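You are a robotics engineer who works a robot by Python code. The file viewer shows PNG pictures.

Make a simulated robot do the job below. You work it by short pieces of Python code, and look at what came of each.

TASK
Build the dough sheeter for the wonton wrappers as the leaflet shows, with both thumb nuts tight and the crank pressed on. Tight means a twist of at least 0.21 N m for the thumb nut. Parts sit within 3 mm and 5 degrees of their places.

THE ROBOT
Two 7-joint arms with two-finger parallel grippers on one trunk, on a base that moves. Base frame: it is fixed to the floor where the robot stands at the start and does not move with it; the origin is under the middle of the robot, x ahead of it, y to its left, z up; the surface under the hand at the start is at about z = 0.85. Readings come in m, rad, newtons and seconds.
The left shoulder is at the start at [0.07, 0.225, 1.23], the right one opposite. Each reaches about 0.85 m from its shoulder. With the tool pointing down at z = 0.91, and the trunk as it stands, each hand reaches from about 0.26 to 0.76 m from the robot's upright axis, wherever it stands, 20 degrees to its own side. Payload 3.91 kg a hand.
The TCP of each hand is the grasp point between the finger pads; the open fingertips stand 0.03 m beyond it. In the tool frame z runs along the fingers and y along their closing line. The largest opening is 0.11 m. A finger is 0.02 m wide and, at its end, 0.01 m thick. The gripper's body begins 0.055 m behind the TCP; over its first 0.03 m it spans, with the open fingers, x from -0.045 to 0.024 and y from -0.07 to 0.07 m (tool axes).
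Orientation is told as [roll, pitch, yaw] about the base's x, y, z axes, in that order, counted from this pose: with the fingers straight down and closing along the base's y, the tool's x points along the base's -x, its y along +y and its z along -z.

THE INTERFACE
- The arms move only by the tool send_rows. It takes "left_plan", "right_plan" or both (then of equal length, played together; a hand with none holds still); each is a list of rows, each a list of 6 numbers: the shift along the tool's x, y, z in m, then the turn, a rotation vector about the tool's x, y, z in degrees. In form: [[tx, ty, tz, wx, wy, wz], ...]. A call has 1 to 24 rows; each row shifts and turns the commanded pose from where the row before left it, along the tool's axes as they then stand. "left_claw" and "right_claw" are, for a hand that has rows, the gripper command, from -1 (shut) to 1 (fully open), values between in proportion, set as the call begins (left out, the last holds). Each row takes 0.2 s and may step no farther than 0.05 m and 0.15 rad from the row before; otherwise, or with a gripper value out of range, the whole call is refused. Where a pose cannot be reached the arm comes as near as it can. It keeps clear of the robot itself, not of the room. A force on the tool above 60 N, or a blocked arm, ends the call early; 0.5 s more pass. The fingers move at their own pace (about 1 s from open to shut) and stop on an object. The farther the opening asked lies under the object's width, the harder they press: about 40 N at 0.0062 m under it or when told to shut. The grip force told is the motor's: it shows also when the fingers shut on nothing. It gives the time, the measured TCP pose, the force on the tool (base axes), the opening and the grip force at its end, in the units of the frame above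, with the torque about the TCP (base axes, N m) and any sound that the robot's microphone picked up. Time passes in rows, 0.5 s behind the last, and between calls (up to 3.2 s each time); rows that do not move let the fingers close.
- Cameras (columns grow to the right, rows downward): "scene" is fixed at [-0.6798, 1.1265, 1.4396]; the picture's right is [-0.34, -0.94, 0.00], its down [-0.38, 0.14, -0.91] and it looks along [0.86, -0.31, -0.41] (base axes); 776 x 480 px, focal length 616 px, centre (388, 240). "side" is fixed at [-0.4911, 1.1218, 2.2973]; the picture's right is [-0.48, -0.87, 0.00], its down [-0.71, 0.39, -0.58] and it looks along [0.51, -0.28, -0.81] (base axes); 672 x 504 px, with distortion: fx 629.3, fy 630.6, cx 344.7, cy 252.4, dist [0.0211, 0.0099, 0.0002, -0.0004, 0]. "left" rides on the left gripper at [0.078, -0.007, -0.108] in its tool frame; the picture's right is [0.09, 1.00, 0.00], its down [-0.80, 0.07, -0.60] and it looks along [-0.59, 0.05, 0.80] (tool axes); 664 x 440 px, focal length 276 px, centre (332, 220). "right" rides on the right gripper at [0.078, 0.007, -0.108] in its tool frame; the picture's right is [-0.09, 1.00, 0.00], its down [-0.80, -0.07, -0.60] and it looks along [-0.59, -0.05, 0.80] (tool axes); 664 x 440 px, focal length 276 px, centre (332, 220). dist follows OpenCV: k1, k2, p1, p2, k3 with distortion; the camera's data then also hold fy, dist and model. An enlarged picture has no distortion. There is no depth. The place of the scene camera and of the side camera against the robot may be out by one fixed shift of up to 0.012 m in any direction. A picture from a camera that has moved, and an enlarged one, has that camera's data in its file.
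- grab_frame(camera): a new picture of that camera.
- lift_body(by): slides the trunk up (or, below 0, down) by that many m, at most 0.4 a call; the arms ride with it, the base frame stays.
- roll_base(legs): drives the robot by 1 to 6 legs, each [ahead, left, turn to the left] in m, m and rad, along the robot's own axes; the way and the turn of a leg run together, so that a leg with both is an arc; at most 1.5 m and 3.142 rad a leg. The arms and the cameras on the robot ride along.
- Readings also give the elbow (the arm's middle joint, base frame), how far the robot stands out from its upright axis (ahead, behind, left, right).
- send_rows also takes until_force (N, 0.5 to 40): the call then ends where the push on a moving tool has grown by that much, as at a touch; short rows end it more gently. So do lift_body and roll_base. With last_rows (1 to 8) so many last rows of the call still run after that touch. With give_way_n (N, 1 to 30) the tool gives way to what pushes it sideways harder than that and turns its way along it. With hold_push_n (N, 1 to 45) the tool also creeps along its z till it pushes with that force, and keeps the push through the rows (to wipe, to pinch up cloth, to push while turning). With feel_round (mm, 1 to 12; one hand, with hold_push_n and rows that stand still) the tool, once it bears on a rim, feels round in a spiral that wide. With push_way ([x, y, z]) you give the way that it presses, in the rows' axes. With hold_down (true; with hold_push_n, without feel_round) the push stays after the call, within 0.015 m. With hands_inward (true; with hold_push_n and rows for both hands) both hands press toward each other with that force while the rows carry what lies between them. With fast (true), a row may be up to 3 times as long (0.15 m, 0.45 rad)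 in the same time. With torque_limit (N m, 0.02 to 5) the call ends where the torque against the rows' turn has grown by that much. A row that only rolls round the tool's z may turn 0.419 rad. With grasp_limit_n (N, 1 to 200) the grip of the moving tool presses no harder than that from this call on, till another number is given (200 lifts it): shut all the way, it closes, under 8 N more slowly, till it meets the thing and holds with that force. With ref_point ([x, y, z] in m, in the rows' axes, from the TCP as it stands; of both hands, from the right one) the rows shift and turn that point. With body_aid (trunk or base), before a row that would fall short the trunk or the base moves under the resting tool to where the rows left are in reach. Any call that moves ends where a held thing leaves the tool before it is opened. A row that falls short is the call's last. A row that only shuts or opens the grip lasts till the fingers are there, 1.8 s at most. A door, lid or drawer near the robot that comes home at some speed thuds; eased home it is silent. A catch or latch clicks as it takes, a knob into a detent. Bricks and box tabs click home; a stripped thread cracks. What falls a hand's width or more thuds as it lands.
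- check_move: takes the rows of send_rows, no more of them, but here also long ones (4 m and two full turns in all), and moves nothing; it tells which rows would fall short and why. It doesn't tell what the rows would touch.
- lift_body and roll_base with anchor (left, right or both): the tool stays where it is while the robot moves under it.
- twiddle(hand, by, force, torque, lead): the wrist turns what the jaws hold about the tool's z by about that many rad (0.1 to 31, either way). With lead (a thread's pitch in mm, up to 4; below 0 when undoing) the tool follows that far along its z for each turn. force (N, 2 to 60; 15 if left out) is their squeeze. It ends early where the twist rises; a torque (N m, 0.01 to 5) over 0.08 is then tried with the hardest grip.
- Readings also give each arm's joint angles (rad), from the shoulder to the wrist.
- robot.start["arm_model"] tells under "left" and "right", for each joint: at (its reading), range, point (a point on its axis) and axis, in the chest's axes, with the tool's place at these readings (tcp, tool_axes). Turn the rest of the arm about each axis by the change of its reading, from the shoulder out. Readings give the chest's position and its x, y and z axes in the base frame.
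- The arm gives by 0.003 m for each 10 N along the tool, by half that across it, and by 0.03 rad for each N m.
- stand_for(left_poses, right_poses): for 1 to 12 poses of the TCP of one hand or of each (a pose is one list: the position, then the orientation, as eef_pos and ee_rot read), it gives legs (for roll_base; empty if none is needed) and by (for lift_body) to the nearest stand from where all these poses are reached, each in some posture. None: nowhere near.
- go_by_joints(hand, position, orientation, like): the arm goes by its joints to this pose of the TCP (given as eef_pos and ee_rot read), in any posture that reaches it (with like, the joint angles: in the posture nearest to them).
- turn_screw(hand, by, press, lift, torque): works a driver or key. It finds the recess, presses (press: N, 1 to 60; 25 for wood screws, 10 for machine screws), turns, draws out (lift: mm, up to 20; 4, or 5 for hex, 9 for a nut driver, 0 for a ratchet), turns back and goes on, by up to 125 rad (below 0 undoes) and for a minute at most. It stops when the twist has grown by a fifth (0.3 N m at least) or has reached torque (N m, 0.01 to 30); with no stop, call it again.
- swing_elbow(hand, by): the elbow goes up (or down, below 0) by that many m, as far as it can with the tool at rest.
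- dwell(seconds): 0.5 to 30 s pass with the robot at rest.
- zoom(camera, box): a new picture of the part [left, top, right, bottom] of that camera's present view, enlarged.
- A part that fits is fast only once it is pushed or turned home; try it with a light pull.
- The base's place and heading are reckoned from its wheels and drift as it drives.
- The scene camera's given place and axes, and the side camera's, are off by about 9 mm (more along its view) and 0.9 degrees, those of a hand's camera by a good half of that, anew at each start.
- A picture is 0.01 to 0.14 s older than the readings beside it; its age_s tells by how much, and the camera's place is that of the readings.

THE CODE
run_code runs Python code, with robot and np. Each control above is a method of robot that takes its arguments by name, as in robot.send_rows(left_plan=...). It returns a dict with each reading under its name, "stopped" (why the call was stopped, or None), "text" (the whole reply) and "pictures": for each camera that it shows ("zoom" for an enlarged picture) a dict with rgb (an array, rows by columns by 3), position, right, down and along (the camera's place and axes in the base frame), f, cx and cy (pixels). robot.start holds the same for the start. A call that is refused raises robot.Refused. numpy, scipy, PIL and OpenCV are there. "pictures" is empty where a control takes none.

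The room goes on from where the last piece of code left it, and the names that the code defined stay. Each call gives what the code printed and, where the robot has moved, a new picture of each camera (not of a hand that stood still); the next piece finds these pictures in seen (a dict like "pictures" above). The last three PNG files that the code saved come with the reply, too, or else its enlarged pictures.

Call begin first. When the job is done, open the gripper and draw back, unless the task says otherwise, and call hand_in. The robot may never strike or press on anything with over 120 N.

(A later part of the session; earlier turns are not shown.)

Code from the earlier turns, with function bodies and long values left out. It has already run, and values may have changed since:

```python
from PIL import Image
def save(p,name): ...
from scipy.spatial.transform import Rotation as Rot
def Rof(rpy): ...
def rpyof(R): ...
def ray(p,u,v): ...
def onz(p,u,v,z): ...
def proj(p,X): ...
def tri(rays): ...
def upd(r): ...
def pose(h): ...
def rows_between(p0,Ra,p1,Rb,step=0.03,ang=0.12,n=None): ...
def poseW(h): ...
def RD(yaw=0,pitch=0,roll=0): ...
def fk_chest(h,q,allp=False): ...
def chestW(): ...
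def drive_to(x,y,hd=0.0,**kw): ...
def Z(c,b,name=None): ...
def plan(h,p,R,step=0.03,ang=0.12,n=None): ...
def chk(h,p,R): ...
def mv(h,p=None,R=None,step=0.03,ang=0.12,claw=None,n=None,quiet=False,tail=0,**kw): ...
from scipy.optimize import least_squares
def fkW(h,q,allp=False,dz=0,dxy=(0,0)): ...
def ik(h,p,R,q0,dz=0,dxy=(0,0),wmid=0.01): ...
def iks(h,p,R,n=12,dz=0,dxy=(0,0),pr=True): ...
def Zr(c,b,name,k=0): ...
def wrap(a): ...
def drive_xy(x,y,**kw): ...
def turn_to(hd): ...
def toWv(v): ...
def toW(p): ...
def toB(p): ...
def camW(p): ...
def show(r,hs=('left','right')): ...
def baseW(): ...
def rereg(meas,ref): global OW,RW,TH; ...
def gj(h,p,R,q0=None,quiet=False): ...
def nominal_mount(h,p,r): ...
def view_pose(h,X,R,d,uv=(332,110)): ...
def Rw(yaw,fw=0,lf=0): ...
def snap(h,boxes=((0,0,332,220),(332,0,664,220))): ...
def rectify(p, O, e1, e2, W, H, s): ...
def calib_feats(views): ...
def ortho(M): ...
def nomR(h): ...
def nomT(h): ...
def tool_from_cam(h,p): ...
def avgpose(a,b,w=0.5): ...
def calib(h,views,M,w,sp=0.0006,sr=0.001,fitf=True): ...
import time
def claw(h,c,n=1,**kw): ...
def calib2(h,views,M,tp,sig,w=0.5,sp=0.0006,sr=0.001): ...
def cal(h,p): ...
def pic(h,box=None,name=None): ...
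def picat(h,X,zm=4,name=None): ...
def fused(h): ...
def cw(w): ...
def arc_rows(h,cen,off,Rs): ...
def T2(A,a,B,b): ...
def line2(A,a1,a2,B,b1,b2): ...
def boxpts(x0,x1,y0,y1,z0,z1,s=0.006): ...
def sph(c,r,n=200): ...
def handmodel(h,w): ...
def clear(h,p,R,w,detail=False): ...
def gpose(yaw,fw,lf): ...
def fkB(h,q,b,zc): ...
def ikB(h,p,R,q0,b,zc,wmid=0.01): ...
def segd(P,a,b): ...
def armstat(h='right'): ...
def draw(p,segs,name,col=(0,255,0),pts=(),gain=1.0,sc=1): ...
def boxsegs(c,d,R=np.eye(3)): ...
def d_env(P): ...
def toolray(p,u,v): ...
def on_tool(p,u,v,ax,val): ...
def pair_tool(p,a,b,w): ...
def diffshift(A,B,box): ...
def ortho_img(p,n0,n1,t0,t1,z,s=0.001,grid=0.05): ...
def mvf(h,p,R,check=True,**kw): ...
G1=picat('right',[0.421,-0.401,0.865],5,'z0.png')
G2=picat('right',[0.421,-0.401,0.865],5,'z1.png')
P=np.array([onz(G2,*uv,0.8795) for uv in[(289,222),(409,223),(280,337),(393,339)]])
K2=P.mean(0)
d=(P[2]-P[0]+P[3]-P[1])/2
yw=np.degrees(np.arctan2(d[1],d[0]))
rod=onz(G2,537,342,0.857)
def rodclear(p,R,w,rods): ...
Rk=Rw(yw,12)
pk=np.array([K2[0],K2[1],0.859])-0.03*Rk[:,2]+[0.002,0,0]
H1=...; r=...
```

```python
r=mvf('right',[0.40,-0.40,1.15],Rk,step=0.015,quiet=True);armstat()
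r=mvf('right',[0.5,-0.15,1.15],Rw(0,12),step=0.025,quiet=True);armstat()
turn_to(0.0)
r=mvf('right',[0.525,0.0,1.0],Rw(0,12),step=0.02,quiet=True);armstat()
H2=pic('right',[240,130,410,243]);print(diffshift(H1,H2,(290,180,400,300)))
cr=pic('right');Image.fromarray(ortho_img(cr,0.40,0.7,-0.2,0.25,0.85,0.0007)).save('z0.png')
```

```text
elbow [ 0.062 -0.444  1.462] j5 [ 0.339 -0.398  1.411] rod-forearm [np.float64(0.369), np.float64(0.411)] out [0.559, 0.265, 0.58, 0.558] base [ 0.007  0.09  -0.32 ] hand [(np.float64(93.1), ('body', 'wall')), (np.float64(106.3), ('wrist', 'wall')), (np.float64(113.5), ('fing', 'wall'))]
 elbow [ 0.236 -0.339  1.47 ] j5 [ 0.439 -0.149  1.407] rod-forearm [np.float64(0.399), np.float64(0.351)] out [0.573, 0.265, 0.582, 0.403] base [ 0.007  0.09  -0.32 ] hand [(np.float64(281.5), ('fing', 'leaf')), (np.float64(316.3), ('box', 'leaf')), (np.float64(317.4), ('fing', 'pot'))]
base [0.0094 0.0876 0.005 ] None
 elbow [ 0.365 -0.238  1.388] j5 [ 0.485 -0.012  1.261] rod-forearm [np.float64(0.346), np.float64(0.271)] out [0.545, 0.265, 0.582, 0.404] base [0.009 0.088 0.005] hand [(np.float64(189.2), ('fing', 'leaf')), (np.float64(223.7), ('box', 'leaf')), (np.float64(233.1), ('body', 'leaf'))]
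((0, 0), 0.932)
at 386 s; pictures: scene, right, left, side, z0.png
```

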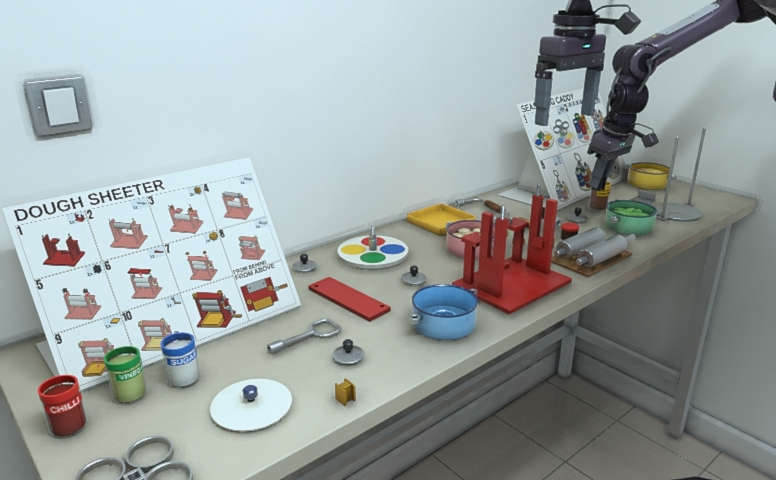

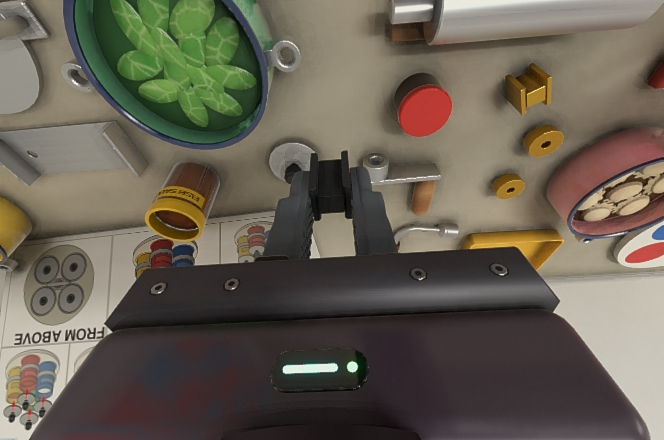

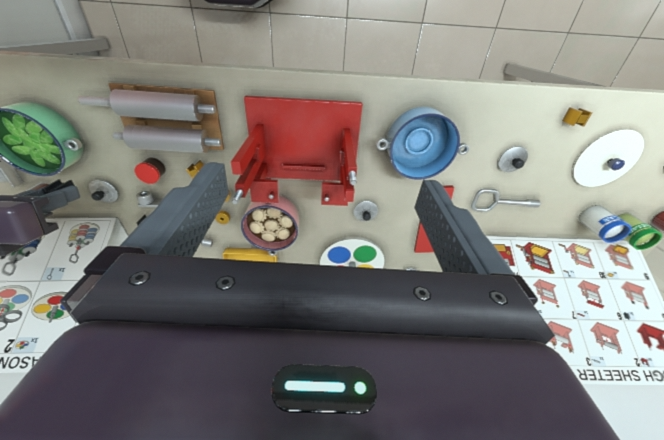

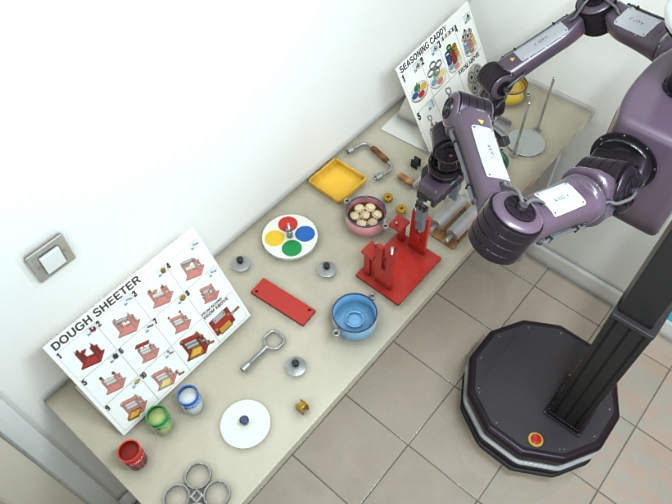

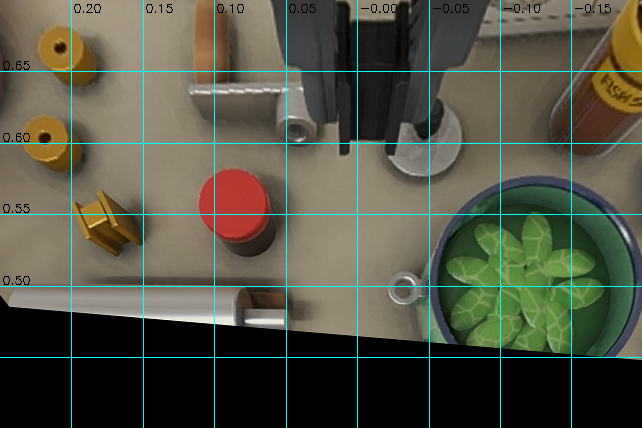

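```python
Rp=Rot.from_euler('z',-yw,degrees=True).as_matrix()@Rk
r=mvf('right',[0.533,0.013,0.92],Rp,step=0.012,quiet=True)
r=mvf('right',[0.533,0.013,0.896],Rp,step=0.006,quiet=True,until_force=5)
r=mvf('right',[0.533,0.013,0.882],Rp,step=0.002,until_force=3.5)
r=claw('right',cw(0.036),4)
r=mvf('right',[0.525,0.013,0.96],None,quiet=True,step=0.015)
K1=picat('right',[0.535,0.013,0.865],4,'z0.png')
r=mvf('right',[0.5,-0.03,1.15],RD(0),quiet=True)
r=drive_xy(0.1,0.08);armstat()
r=mvf('right',[0.57,-0.26,1.16],RD(90),quiet=True);armstat()
```

```text
t=391.2 stop=stopped in row 5 (right hand): the force on the tool changed by as much as was asked; the commanded pose now lies on the row's line, as far along as the tool got
 right pW=[0.5346 0.0131 0.8887] rpyW=[  1.6  -11.63  -0.29] F=[-0.3  0.  -0.8] T=[ 0.   -0.01  0.03] w=0.0204 g=15.2 q=[ 1.23  0.24 -2.06  1.14 -0.78 -0.23  2.52]
 >stopped in row 5 (right hand): the force on the tool changed by as much as was asked; the commanded pose now lies on the row's line, as far along as the tool got
  fused [0.534  0.0131 0.8897] err mm [1.  0.1 7.7] deg [ 0.17  0.26 -0.12]
base [0.1004 0.0845 0.012 ] None
 elbow [ 0.442 -0.277  1.486] j5 [ 0.578 -0.036  1.414] rod-forearm [np.float64(0.428), np.float64(0.394)] out [0.539, 0.265, 0.582, 0.434] base [0.1   0.084 0.012] hand [(np.float64(203.2), ('fing', 'leaf')), (np.float64(216.8), ('box', 'leaf')), (np.float64(230.4), ('body', 'leaf'))]
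 elbow [ 0.323 -0.395  1.506] j5 [ 0.556 -0.251  1.424] rod-forearm [np.float64(0.388), np.float64(0.376)] out [0.52, 0.265, 0.581, 0.555] base [0.1   0.084 0.012] hand [(np.float64(186.6), ('cam', 'wall')), (np.float64(205.0), ('fing', 'leaf')), (np.float64(223.3), ('body', 'leaf'))]
at 402 s; pictures: scene, right, left, side, z0.png
```

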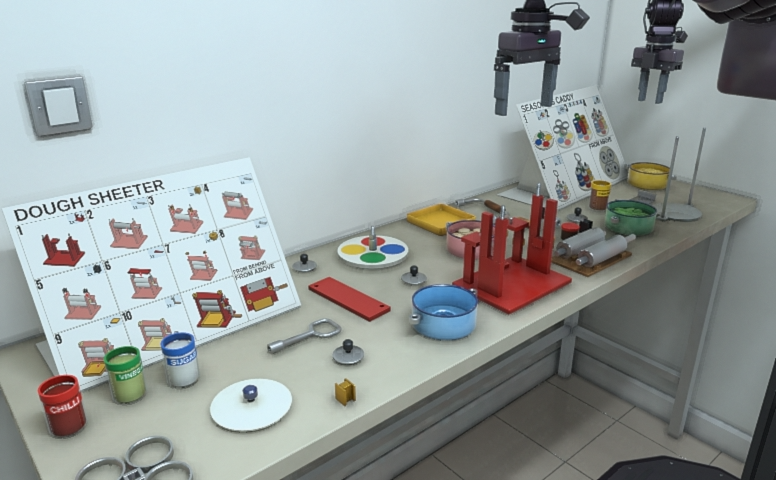

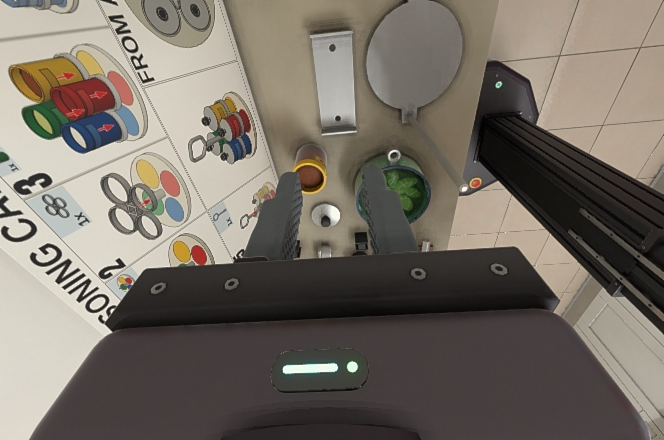

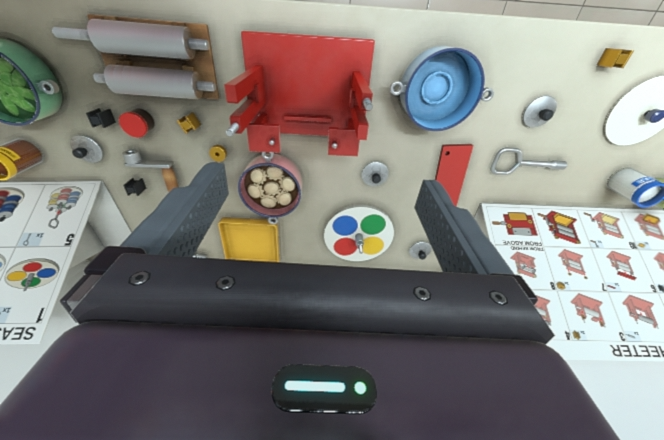

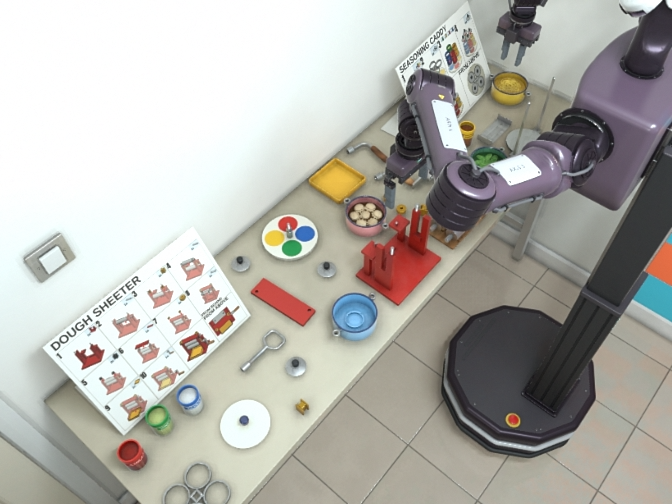

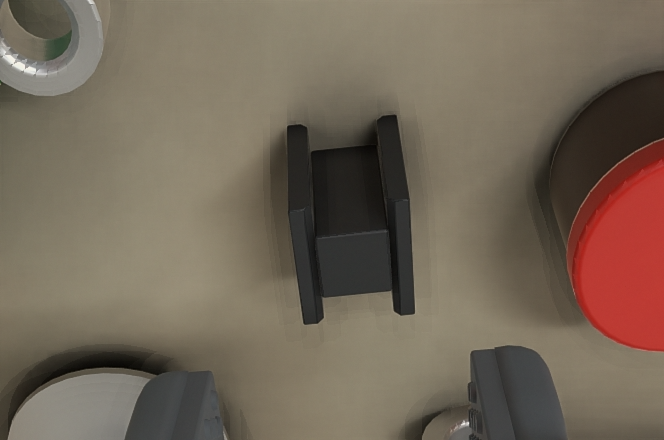

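```python
Q1=picat('right',[0.559,-0.262,0.855],3.5,'z0.png')
r=mvf('right',[0.60,-0.27,1.05],RD(170),quiet=True);armstat()
Q2=picat('right',[0.559,-0.262,0.855],3,'z1.png')
```

```text
elbow [ 0.367 -0.376  1.45 ] j5 [ 0.593 -0.266  1.314] rod-forearm [np.float64(0.3), np.float64(0.292)] out [0.598, 0.265, 0.581, 0.534] base [0.1   0.084 0.012] hand [(np.float64(130.3), ('cam', 'leaf')), (np.float64(143.6), ('fing', 'leaf')), (np.float64(144.6), ('fing', 'pot'))]
at 405 s; pictures: scene, right, side, z0.png, z1.png
```

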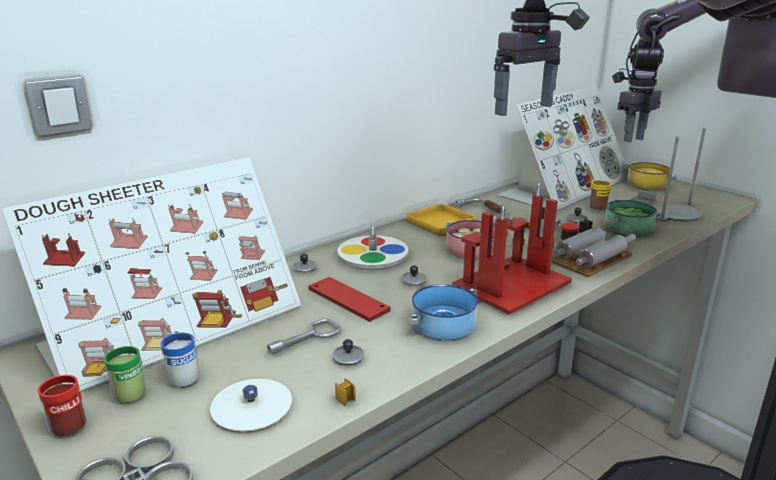

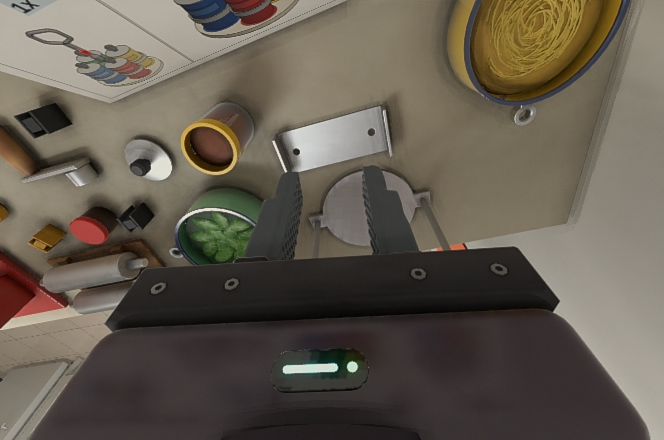

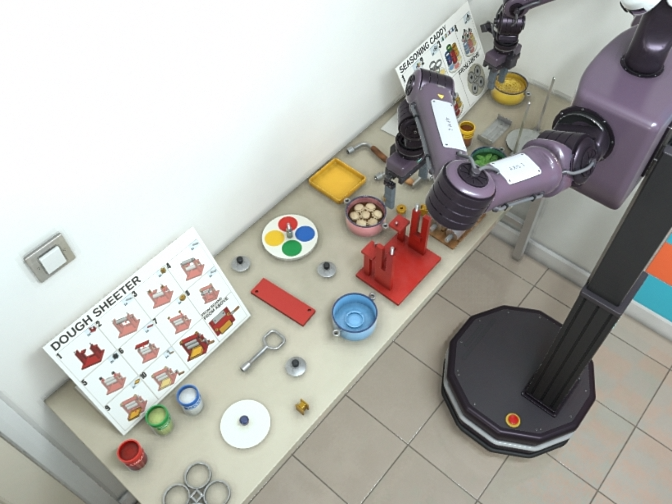

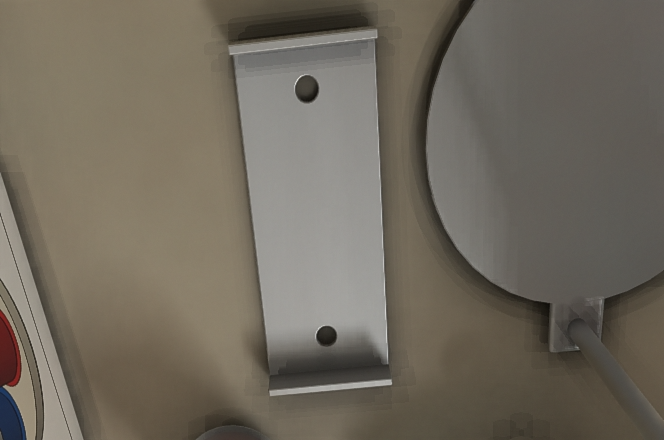

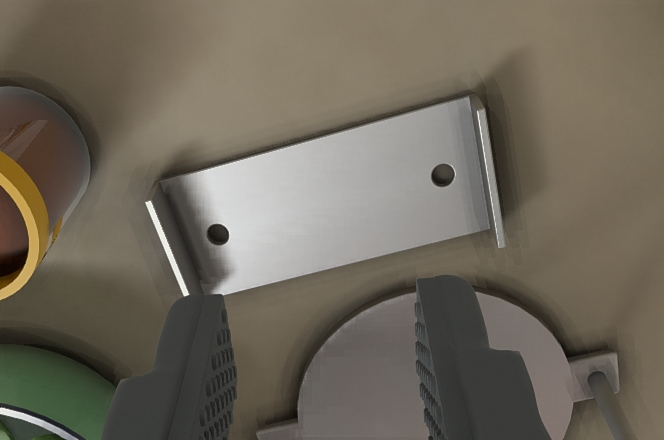

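```python
for a,b in[((307,88),(442,174)),((326,336),(218,234)),((230,50),(481,110)),((377,34),(503,247)),((270,392),(148,202))]: print(T2(Q1,a,Q2,b))
print(onz(Q1,295,88,0.852),onz(Q1,319,88,0.852),onz(Q1,391,382,0.873))
r=mvf('right',[0.58,-0.2,1.2],RD(90),quiet=True)
r=mvf('right',[0.55,-0.14,1.2],RD(0),quiet=True,claw=1)
r=drive_xy(0.04,0.37);show(r)
```

```text
(array([ 0.5647, -0.3067,  0.8535]), 0.2)
(array([ 0.5643, -0.2173,  0.8554]), 0.4)
(array([ 0.5902, -0.322 ,  0.8738]), 0.5)
(array([ 0.5395, -0.3224,  0.8746]), 0.7)
(array([ 0.5892, -0.2016,  0.874 ]), 0.1)
[ 0.5691 -0.3068  0.852 ] [ 0.5602 -0.306   0.852 ] [ 0.5385 -0.2011  0.873 ]
base [0.0402 0.3728 0.003 ] None
t=414.0 stop=None
 left pW=[0.3956 0.6864 1.2458] rpyW=[ 0.23  0.06 -2.24] F=[ 0.1  0.  -0.7] T=[ 0.01 -0.   -0.01] w=0.11 g=0.0 q=[ 2.74  1.21 -2.56  2.27 -1.47  0.35  2.42]
 right pW=[0.491  0.1456 1.1974] rpyW=[ 0.23  0.17 -0.63] F=[-0.1  0.2  0.7] T=[-0.01 -0.    0.02] w=0.1099 g=0.0 q=[ 2.07  0.86 -2.07  1.96 -1.34  0.25  2.63]
at 414 s; pictures: scene, right, left, side
```

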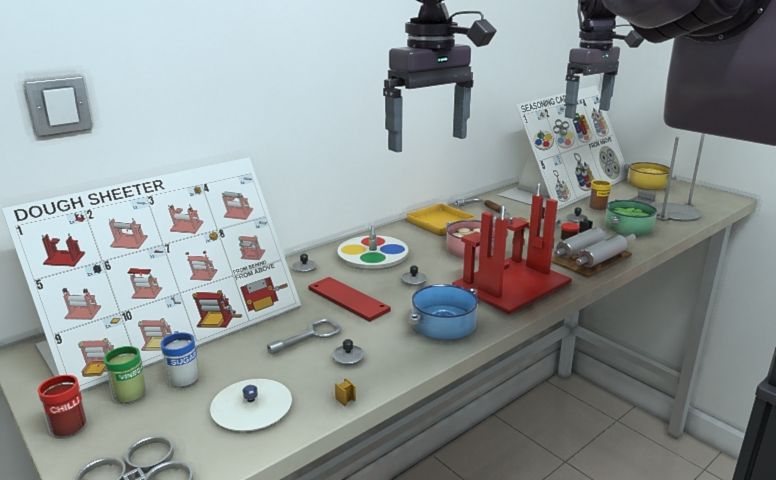

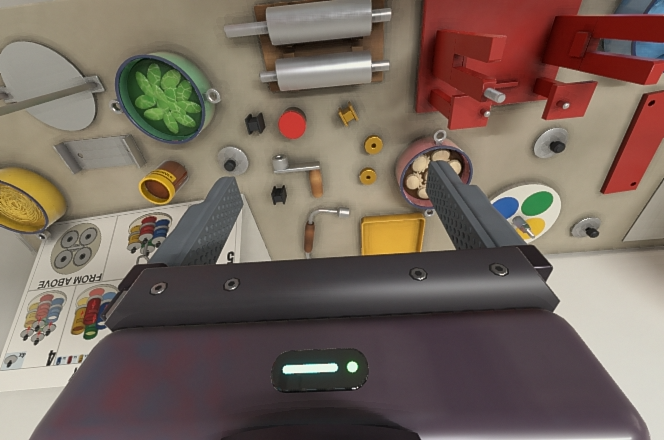

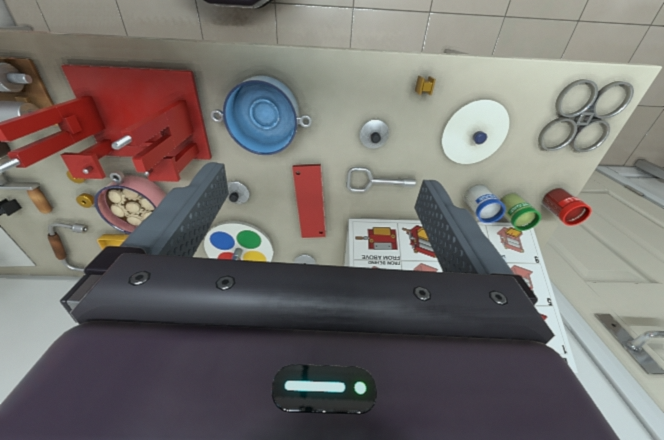

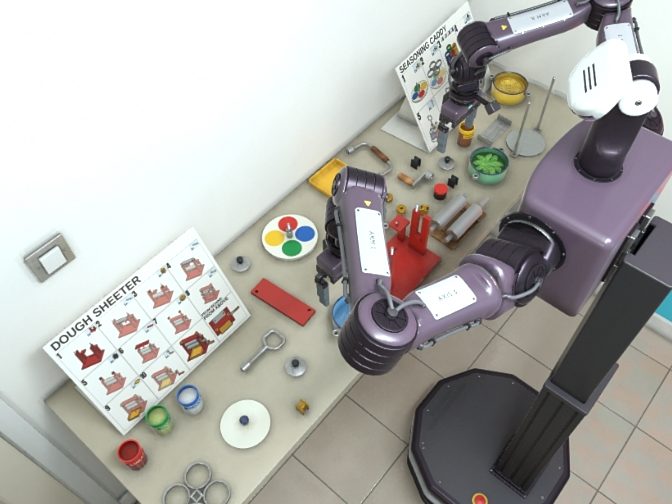

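```python
r=mv('left',[0.48,0.68,1.24],RD(0),quiet=True)
r=upd(robot.lift_body(by=-0.08));show(r)
V={}
R=Rw(90,0,20);p=view_pose('right',[0.455,0.30,0.97],R,0.27,(332,120));print(p)
r=mvf('right',p,R,claw=1)
V['rs']=picat('right',[0.455,0.30,0.97],2.5,'z0.png');V['rs_full']=pic('right')
```

```text
t=417.4 stop=None
 left pW=[0.4779 0.6845 1.1604] rpyW=[-0.34  0.    0.06] F=[-0.2 -0.2  0.6] T=[ 0.02 -0.02 -0.04] w=0.11 g=0.1 q=[ 2.48  0.97 -2.45  1.97 -1.31  0.4   2.4 ]
 right pW=[0.4898 0.1482 1.12  ] rpyW=[ 0.17  0.06 -0.46] F=[-0.2 -0.4 -0.7] T=[ 0.03  0.01 -0.01] w=0.1099 g=0.1 q=[ 2.07  0.86 -2.07  1.96 -1.34  0.25  2.63]
[0.4544 0.2486 1.1124]
t=421.3 stop=None
 right pW=[0.4558 0.2469 1.11  ] rpyW=[  0.34 -19.94  89.67] F=[ 0.4  0.7 -0.3] T=[-0.04  0.01 -0.02] w=0.1099 g=0.0 q=[ 2.05  0.9  -2.09  2.13 -0.97  0.3   1.26]
  fused [0.456  0.2468 1.1104] err mm [ 1.6 -1.8 -1.9] deg [-0.1   0.32 -0.2 ]
at 421 s; pictures: scene, right, left, side, z0.png
```

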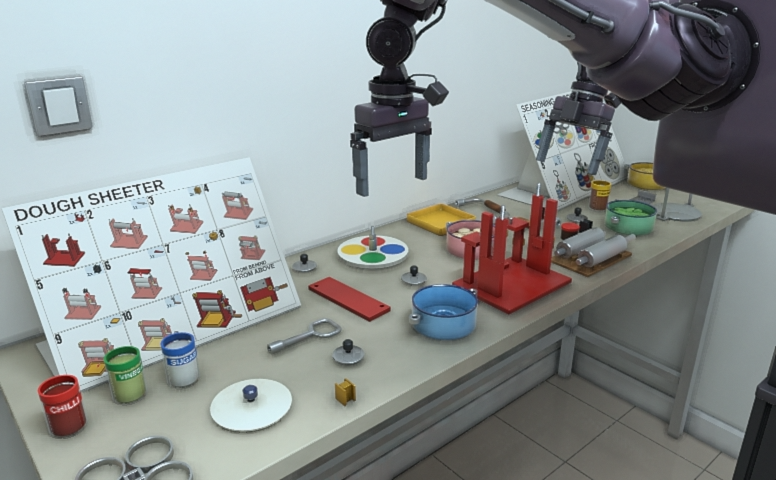

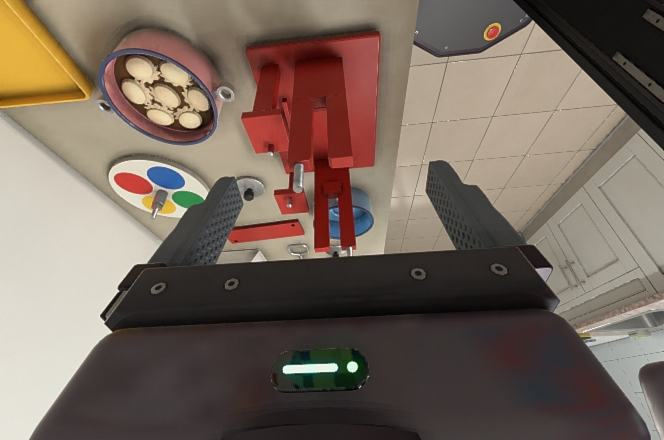

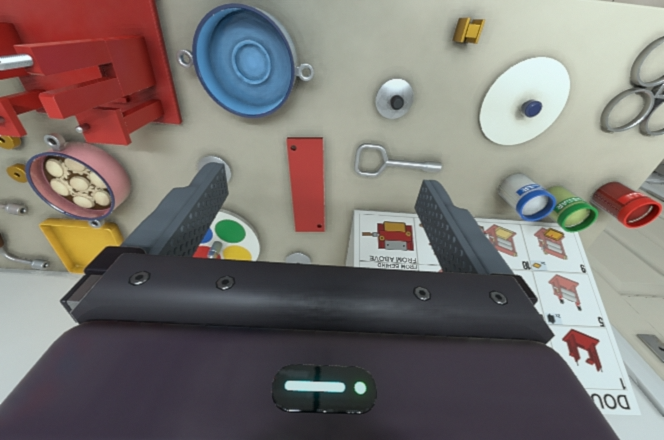

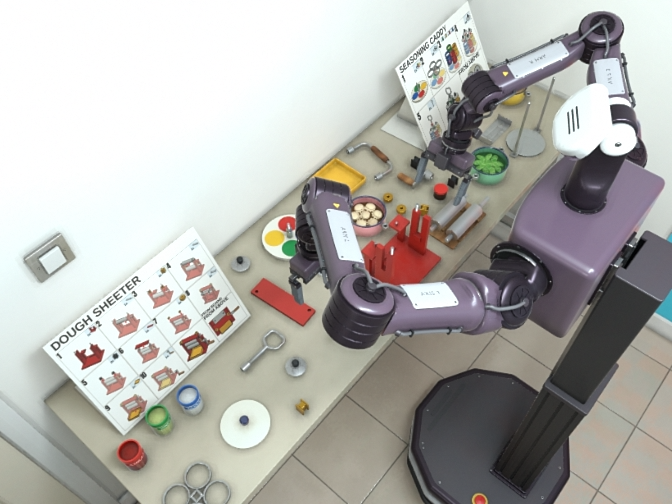

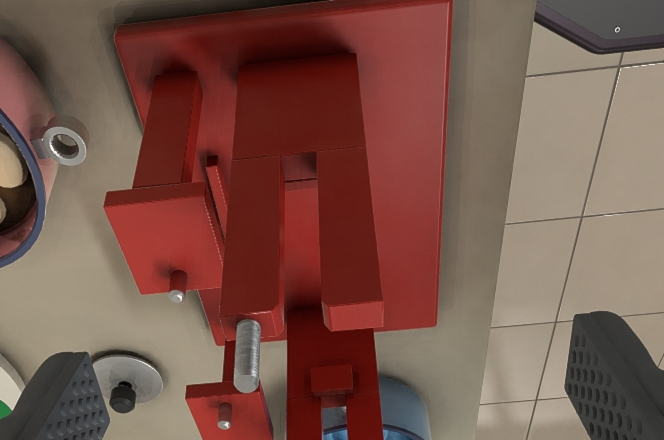

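```python
V['rs_top']=picat('right',[0.455,0.305,1.025],5,'z0.png')
R=Rw(0,25,0);p=view_pose('right',[0.455,0.37,0.97],R,0.27,(332,115));print(p)
r=mvf('right',p,R,quiet=True)
V['f']=picat('right',[0.455,0.37,0.97],2.2,'z1.png');V['f_full']=pic('right')
V['f_r']=picat('right',[0.455,0.305,1.02],5);V['f_l']=picat('right',[0.455,0.44,1.02],5)
Image.fromarray(np.hstack([V['f_r']['rgb'],V['f_l']['rgb']])).save('z2.png')
```

```text
[0.3946 0.3702 1.1102]
Traceback (most recent call last):
  File "code87", line 4, in <module>
    r=mvf('right',p,R,quiet=True)
  File "code74", line 7, in mvf
    if 'every row' not in t: raise RuntimeError(t)
                             ^^^^^^^^^^^^^^^^^^^^^
RuntimeError: right hand would fall short: row 9, 10, 11 (row 9: joint 5, 7 at its end (1 is at the shoulder); short by 0.01 m and 0.105 rad; another posture of the arm reaches the last pose; with body_aid the robot looks for a place from which the rows are in reach)
at 421 s; pictures: scene, side, z0.png
```

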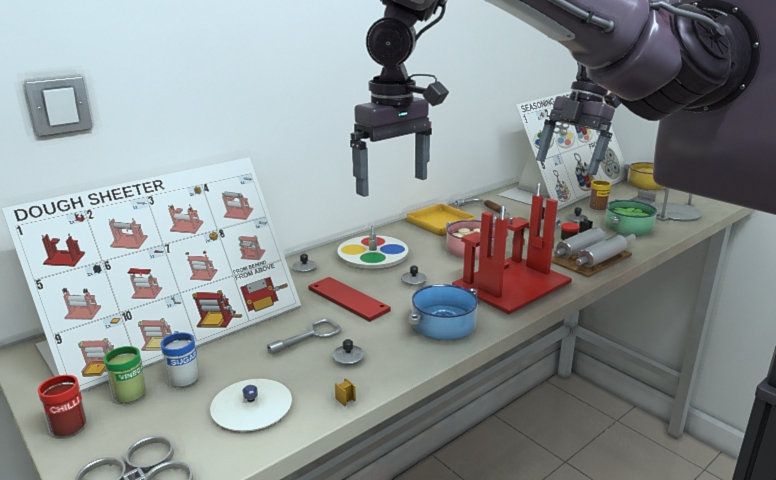

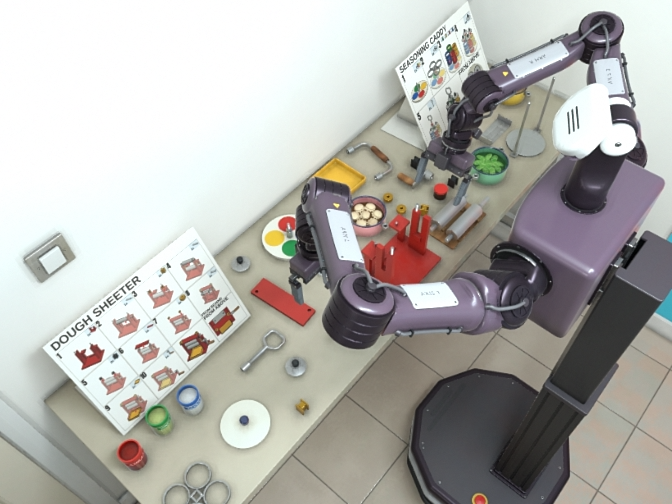

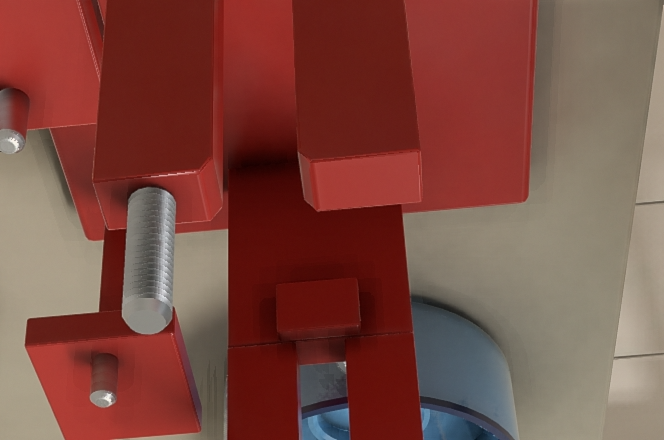

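```python
r=drive_xy(-0.01,0.37)
def look(h,X,R,d,uv=(332,115),zmin=1.095):
    p=view_pose(h,X,R,d,uv)
    if p[2]<zmin: print('low',p);return False
    try: mvf(h,p,R,quiet=True,tail=2)
    except RuntimeError as e: print(e);return False
    return True
FX=np.array([0.455,0.37,0.99]);FV=[]
def grabframe(h):
    d=dict(full=pic(h),mid=picat(h,FX,2.2),r=picat(h,[0.455,0.305,1.02],5),l=picat(h,[0.455,0.44,1.02],5));FV.append(d);return d
for R,d in[(Rw(90,0,15),0.28),(Rw(180,0,0),0.25),(Rw(25,20,0),0.26)]:
    if look('right',FX,R,d): grabframe('right')
print(len(FV))
for i,d in enumerate(FV): Image.fromarray(np.hstack([d['mid']['rgb'],np.vstack([d['r']['rgb'],d['l']['rgb']])[::2,::2]])).save(f'z{i}.png')
```

```text
base [-0.0065  0.3642  0.007 ] None
3
at 433 s; pictures: scene, right, left, side, z0.png, z1.png, z2.png
```

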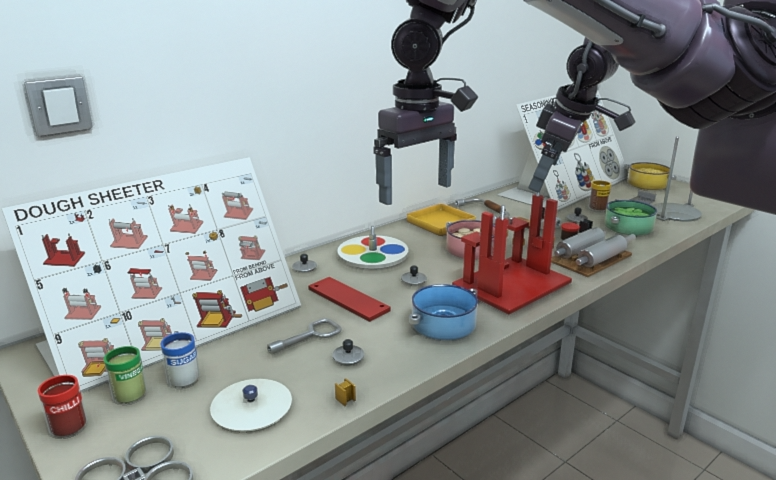

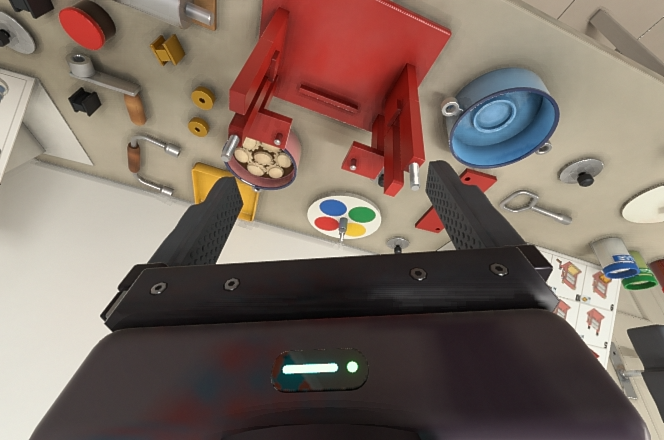

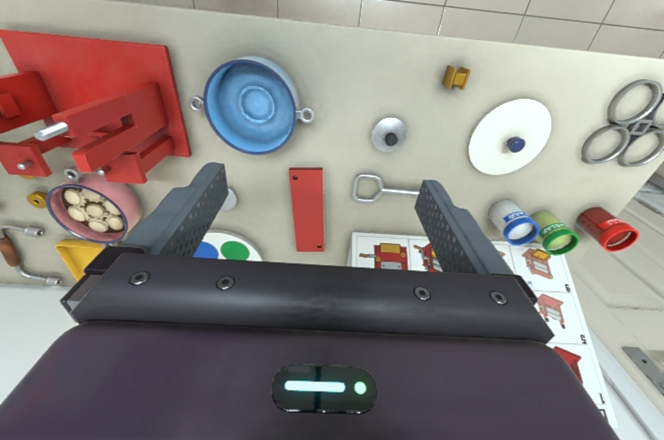

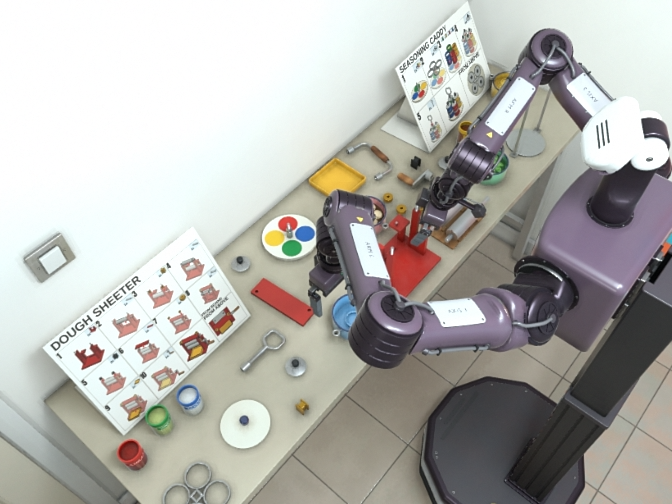

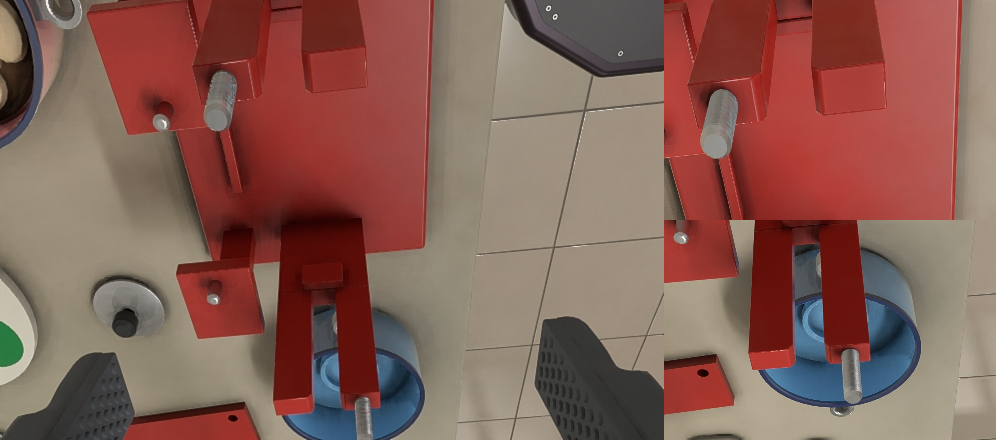

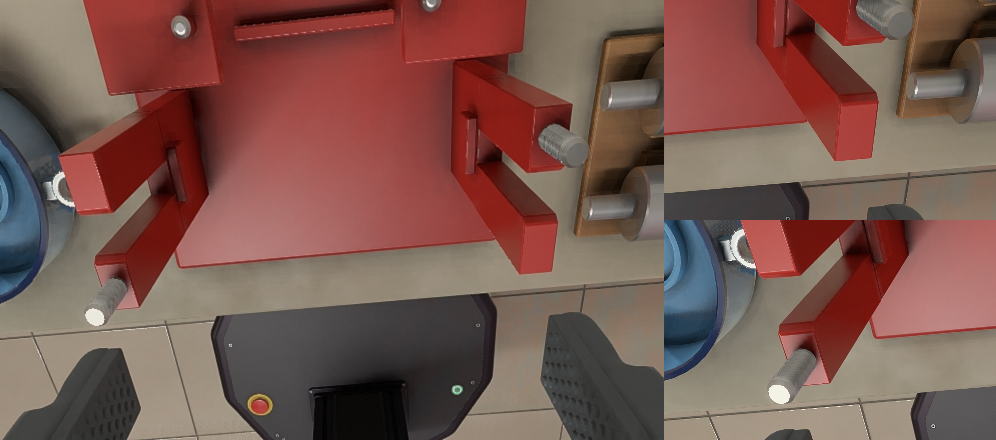

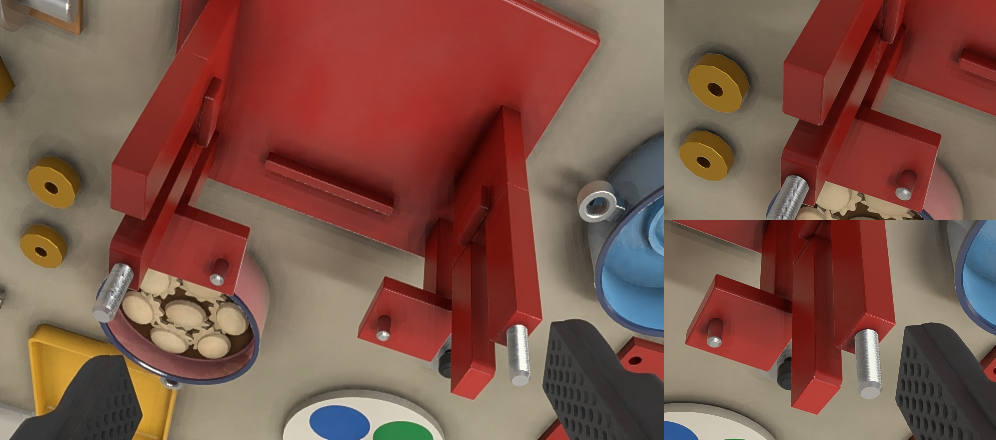

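```python
M0,M1,M2=[d['mid'] for d in FV]
def TN(*pairs):
    X,e=tri([ray(p,*uv) for p,uv in pairs]);return X,np.round(np.array(e)*1000,1)
L=dict(studR=((217,119),(573,151),None),studL=(None,(95,317),(520,380)),
 RF_of=((365,47),(551,272),(112,163)),RF_if=((367,87),(520,273),(144,175)),
 LB_ob=((275,413),(59,156),(474,399)),LB_ib=((274,402),(94,153),(450,388)),
 pinR=((161,123),(432,3),(216,279)),pinL=((213,299),(180,28),(383,335)),baseFL=((424,247),(180,266),(597,40)),
 padL_if=((263,260),(219,83),(385,277)),padR_if=(None,(405,62),(249,228)),padL_ib=((177,265),None,(358,330)),padL_of=((264,331),(111,94),None),
 RB_ib=((198,101),(535,107),None),RB_ob=((194,66),(570,103),None),LF_if=((379,392),(139,305),(516,312)),LF_of=((380,403),None,(542,320)),
 postLfoot_if=((361,218),(209,193),(503,106)),stopL=((242,192),(237,40),(391,207)),stopR=(None,(394,23),(268,156)),
 slotL_f=((337,288),(169,189),None))
for n,uvs in L.items():
    print(n,*TN(*[(p,uv) for p,uv in zip((M0,M1,M2),uvs) if uv is not None]))
```

```text
studR [0.4846 0.2984 1.0496] [0.8 0.8]
studL [0.4474 0.4494 1.0511] [0.3 0.3]
RF_of [0.4395 0.2918 1.0254] [0.7 0.6 0.4]
RF_if [0.4396 0.3028 1.0254] [1.1 0.9 0.7]
LB_ob [0.4921 0.4555 1.0245] [0.2 0.4 0.6]
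LB_ib [0.4912 0.4438 1.0251] [1.7 1.  1.2]
pinR [0.5212 0.3288 0.9744] [0.4 0.2 0.4]
pinL [0.5213 0.4189 0.9732] [0.3 0.3 0.2]
baseFL [0.3966 0.4709 0.8644] [1.4 1.2 0.6]
padL_if [0.4985 0.4106 0.9546] [4.5 3.4 1.7]
padR_if [0.5026 0.3366 0.9518] [0.3 0.3]
padL_ib [0.5403 0.4096 0.955 ] [0.4 0.4]
padL_of [0.5014 0.4547 0.9595] [0.8 0.8]
RB_ib [0.4935 0.3031 1.0246] [0.1 0.1]
RB_ob [0.493  0.2927 1.0244] [0.9 0.9]
LF_if [0.4389 0.4437 1.0254] [1.  1.1 0.4]
LF_of [0.438  0.4544 1.0248] [1. 1.]
postLfoot_if [0.439  0.444  0.8667] [0.8 1.4 0.7]
stopL [0.5115 0.4125 0.8769] [1.2 1.  0.8]
stopR [0.5127 0.3339 0.8711] [0.1 0.1]
slotL_f [0.4577 0.4478 0.9335] [1.3 1.3]
at 433 s; pictures: none, as the robot has not moved
```

```python
from scipy.ndimage import gaussian_filter,map_coordinates
ZT=0.849
FP=dict(n=0.4657,t=0.3737,yaw=0.005,ztop=1.025,zs=0.934,px=0.027,sx=0.007,yi=0.070,yo=0.082,zb=0.864,bx0=-0.069,bx1=0.075,by=0.097,padx0=0.036,padx1=0.075,pady0=0.036,pady1=0.081,zpad=0.956,stx0=0.046,stx1=0.052,sty=0.04,zst=0.872)
def frame_boxes(P):
    B=[]
    B.append((P['bx0'],P['bx1'],-P['by'],P['by'],ZT,P['zb']))
    for s in(-1,1):
        y0,y1=sorted((s*P['yi'],s*P['yo']))
        B.append((-P['px'],P['px'],y0,y1,P['zb'],P['zs']))
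        B.append((-P['px'],-P['sx'],y0,y1,P['zs'],P['ztop']));B.append((P['sx'],P['px'],y0,y1,P['zs'],P['ztop']))
        B.append((P['padx0'],P['padx1'],*sorted((s*P['pady0'],s*P['pady1'])),P['zpad']-0.008,P['zpad']))
    B.append((P['stx0'],P['stx1'],-P['sty'],P['sty'],P['zb'],P['zst']))
    return np.array(B)
def frameT(P): return np.array([P['n'],P['t'],0.]),Rot.from_euler('z',P['yaw']).as_matrix()
EDG=[(a,b) for a in range(8) for b in range(a) if bin(a^b).count('1')==1]
def corners(B): return np.stack([np.stack([B[:,0+i],B[:,2+j],B[:,4+k]],-1) for i in(0,1) for j in(0,1) for k in(0,1)],1)
def occluded(o,X,B,eps=0.0004):
    d=X-o;lo=B[:,[0,2,4]]+eps;hi=B[:,[1,3,5]]-eps
    with np.errstate(divide='ignore',invalid='ignore'):
        t1=(lo[None]-o)/d[:,None];t2=(hi[None]-o)/d[:,None]
    tn=np.minimum(t1,t2).max(-1);tf=np.maximum(t1,t2).min(-1)
    return ((tn<tf)&(tn<1)&(tf>0)).any(1)
def hand_boxes(w): return np.array([(-.012,.012,w/2-.001,w/2+.018,-.06,.032),(-.012,.012,-w/2-.018,-w/2+.001,-.06,.032),(-.026,.026,-.074,.074,-.103,-.053)])
def prep(p):
    if 'sm' not in p: p['sm']=gaussian_filter(np.sqrt(np.asarray(p['rgb']).astype(float)*255),(1,1,0))
    return p['sm']
def search(p,uv,nr,R,thr=2.0):
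    sm=prep(p);s=np.arange(-R-1,R+1.01,0.5);Q=uv[:,None]+s[None,:,None]*nr[:,None];tg=np.c_[-nr[:,1],nr[:,0]]
    I=0
    for k in(-2,0,2):
        Qk=Q+k*tg[:,None];I=I+np.stack([map_coordinates(sm[...,c],[Qk[...,1],Qk[...,0]],order=1,mode='nearest') for c in range(3)],-1)/3
    G=np.linalg.norm(I[:,2:]-I[:,:-2],axis=-1);ss=s[1:-1];Gw=G*np.exp(-0.5*(ss/(R*0.9))**2)
    j=np.clip(Gw.argmax(1),1,len(ss)-2);i=np.arange(len(j));a,b,c=G[i,j-1],G[i,j],G[i,j+1]
    off=ss[j]+0.5*np.clip(0.5*(a-c)/np.where(np.abs(a-2*b+c)>1e-6,a-2*b+c,-1e-6),-1,1)
    return uv+off[:,None]*nr,(b>thr)&(b>=a)&(b>=c)
def projd(p,X,d=None):
    if d is None: return proj(p,X)
    Rc=np.stack([p['right'],p['down'],p['along']],1);Rd=Rot.from_rotvec(d[3:]).as_matrix()
    o=p['tp']+d[:3]+Rd@(p['position']-p['tp']);Y=(X-o)@(Rd@Rc)
    return np.stack([p['cx']+p['f']*Y[...,0]/Y[...,2],p['cy']+p['f']*Y[...,1]/Y[...,2]],-1)
def fit_boxes(groups,P0,free,boxes,Tf,use=None,Rs=(0.003,0.002,0.001,0.0007),posefree=True,occ=None,sig=None,step=0.002,thr=2.0,verbose=True,edgefilt=None):
    "groups: list of lists of pictures that share one tool pose"
    P=dict(P0);D=np.zeros((len(groups),6))
    for Rm in Rs:
        B=boxes(P);C=corners(B);t,R=Tf(P);M=[]
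        idx=[(b,a0,a1,u) for b in (range(len(B)) if use is None else use) for a0,a1 in EDG for L in[np.linalg.norm(C[b,a0]-C[b,a1])] for u in(np.arange(int(L/step))+.5)/max(1,int(L/step)) if min(u,1-u)*L>0.0009]
        idx=np.array(idx);bi,a0,a1=idx[:,:3].astype(int).T;u=idx[:,3:]
        Xl=C[bi,a0]*(1-u)+C[bi,a1]*u;dl=C[bi,a1]-C[bi,a0];dl/=np.linalg.norm(dl,axis=1)[:,None];X=t+Xl@R.T
        for gi,g in enumerate(groups):
            for p in g:
                uv=projd(p,X,D[gi]);tg=projd(p,X+0.0005*dl@R.T,D[gi])-uv;ln=np.linalg.norm(tg,axis=1);tg/=ln[:,None]+1e-9;nr=np.c_[-tg[:,1],tg[:,0]]
                dist=(X-p['position'])@p['along'];H,W=p['rgb'].shape[:2]
                ok=(uv[:,0]>4)&(uv[:,0]<W-4)&(uv[:,1]>4)&(uv[:,1]<H-4)&(dist>0.03)&(ln>0.25*0.0005*p['f']/np.abs(dist))
                ok&=~occluded(R.T@(p['position']-t),Xl,B)
                ok&=~occluded(p['tR'].T@(p['position']-p['tp']),(X-p['tp'])@p['tR'],hand_boxes(p.get('w',0.11)),eps=p.get('heps',0))
                if occ is not None: ok&=~occ(p,X)
                if edgefilt is not None: ok&=edgefilt(Xl,dl)
                k=np.where(ok)[0]
                if len(k)==0: continue
                Rp=max(2,Rm*p['f']/np.median(dist[k]));q,good=search(p,uv[k],nr[k],Rp,thr);k2=k[good]
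                M.append((gi,p,k2,q[good],nr[k2],dist[k2]/p['f']))
        def f(x):
            Q=dict(P);Q.update(zip(free,x[:len(free)]));C=corners(boxes(Q));t,R=Tf(Q);X=t+(C[bi,a0]*(1-u)+C[bi,a1]*u)@R.T
            d=x[len(free):].reshape(-1,6) if posefree else D;res=[]
            for gi,p,k,q,nr,sc in M:
                e=((projd(p,X[k],d[gi])-q)*nr).sum(1)*sc/(Rm/4);res.append(np.sign(e)*np.sqrt(np.log1p(e**2))*(Rm/4)/0.0008)
            pri=[(x[i]-P0[k])/(sig or {}).get(k,0.02) for i,k in enumerate(free)]
            return np.concatenate(res+[pri]+([(d[:,:3]/0.0006).ravel(),(d[:,3:]/0.0012).ravel()] if posefree else []))
        s=least_squares(f,np.r_[[P[k] for k in free],D.ravel() if posefree else []],x_scale=0.001,max_nfev=15)
        P.update(zip(free,s.x[:len(free)]))
        if posefree: D=s.x[len(free):].reshape(-1,6)
    if verbose: print({k:round(float(P[k]),4) for k in free},'n',sum(len(m[2]) for m in M));
    if verbose and posefree: print((D*1000).round(1))
    return P,D
def model_segs(P,boxes,Tf,p=None):
    B=boxes(P);C=corners(B);t,R=Tf(P);S=[]
    for b in range(len(B)):
        for a0,a1 in EDG:
            n=max(1,int(np.linalg.norm(C[b,a0]-C[b,a1])/0.004));u=np.linspace(0,1,n+1)[:,None];X=C[b,a0]*(1-u)+C[b,a1]*u
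            vis=~occluded(R.T@(p['position']-t),(X[1:]+X[:-1])/2,B) if p is not None else np.ones(n,bool)
            S+=[(t+R@X[i],t+R@X[i+1]) for i in range(n) if vis[i]]
    return S
def shifted(p,d):
    q=dict(p);Rd=Rot.from_rotvec(d[3:]).as_matrix();q['position']=p['tp']+d[:3]+Rd@(p['position']-p['tp'])
    for k in('right','down','along'):q[k]=Rd@p[k]
    q['tp']=p['tp']+d[:3];q['tR']=Rd@p['tR'];return q
GR=[[d['full'],d['mid'],d['r'],d['l']] for d in FV]
t0=time.time();FP,D=fit_boxes(GR,FP,list(FP),frame_boxes,frameT);print(time.time()-t0)
for i,d in enumerate(FV):
    q=shifted(d['mid'],D[i]);draw(q,model_segs(FP,frame_boxes,frameT,q),f'z{i}.png',sc=1.5)
```

```text
{'n': 0.4657, 't': 0.3737, 'yaw': 0.007, 'ztop': 1.0252, 'zs': 0.9372, 'px': 0.0267, 'sx': 0.0072, 'yi': 0.0702, 'yo': 0.0817, 'zb': 0.8652, 'bx0': -0.0693, 'bx1': 0.0785, 'by': 0.0988, 'padx0': 0.036, 'padx1': 0.0758, 'pady0': 0.0362, 'pady1': 0.0819, 'zpad': 0.9597, 'stx0': 0.0461, 'stx1': 0.052, 'sty': 0.04, 'zst': 0.8751} n 7212
[[ 0.5 -0.5 -0.1  0.6  0.9  0.3]
 [-0.7  0.2  0.4  0.7 -0.6 -0.9]
 [ 0.2  0.3 -0.4  0.8  0.5  0.6]]
10.406316041946411
at 433 s; pictures: z0.png, z1.png, z2.png
```

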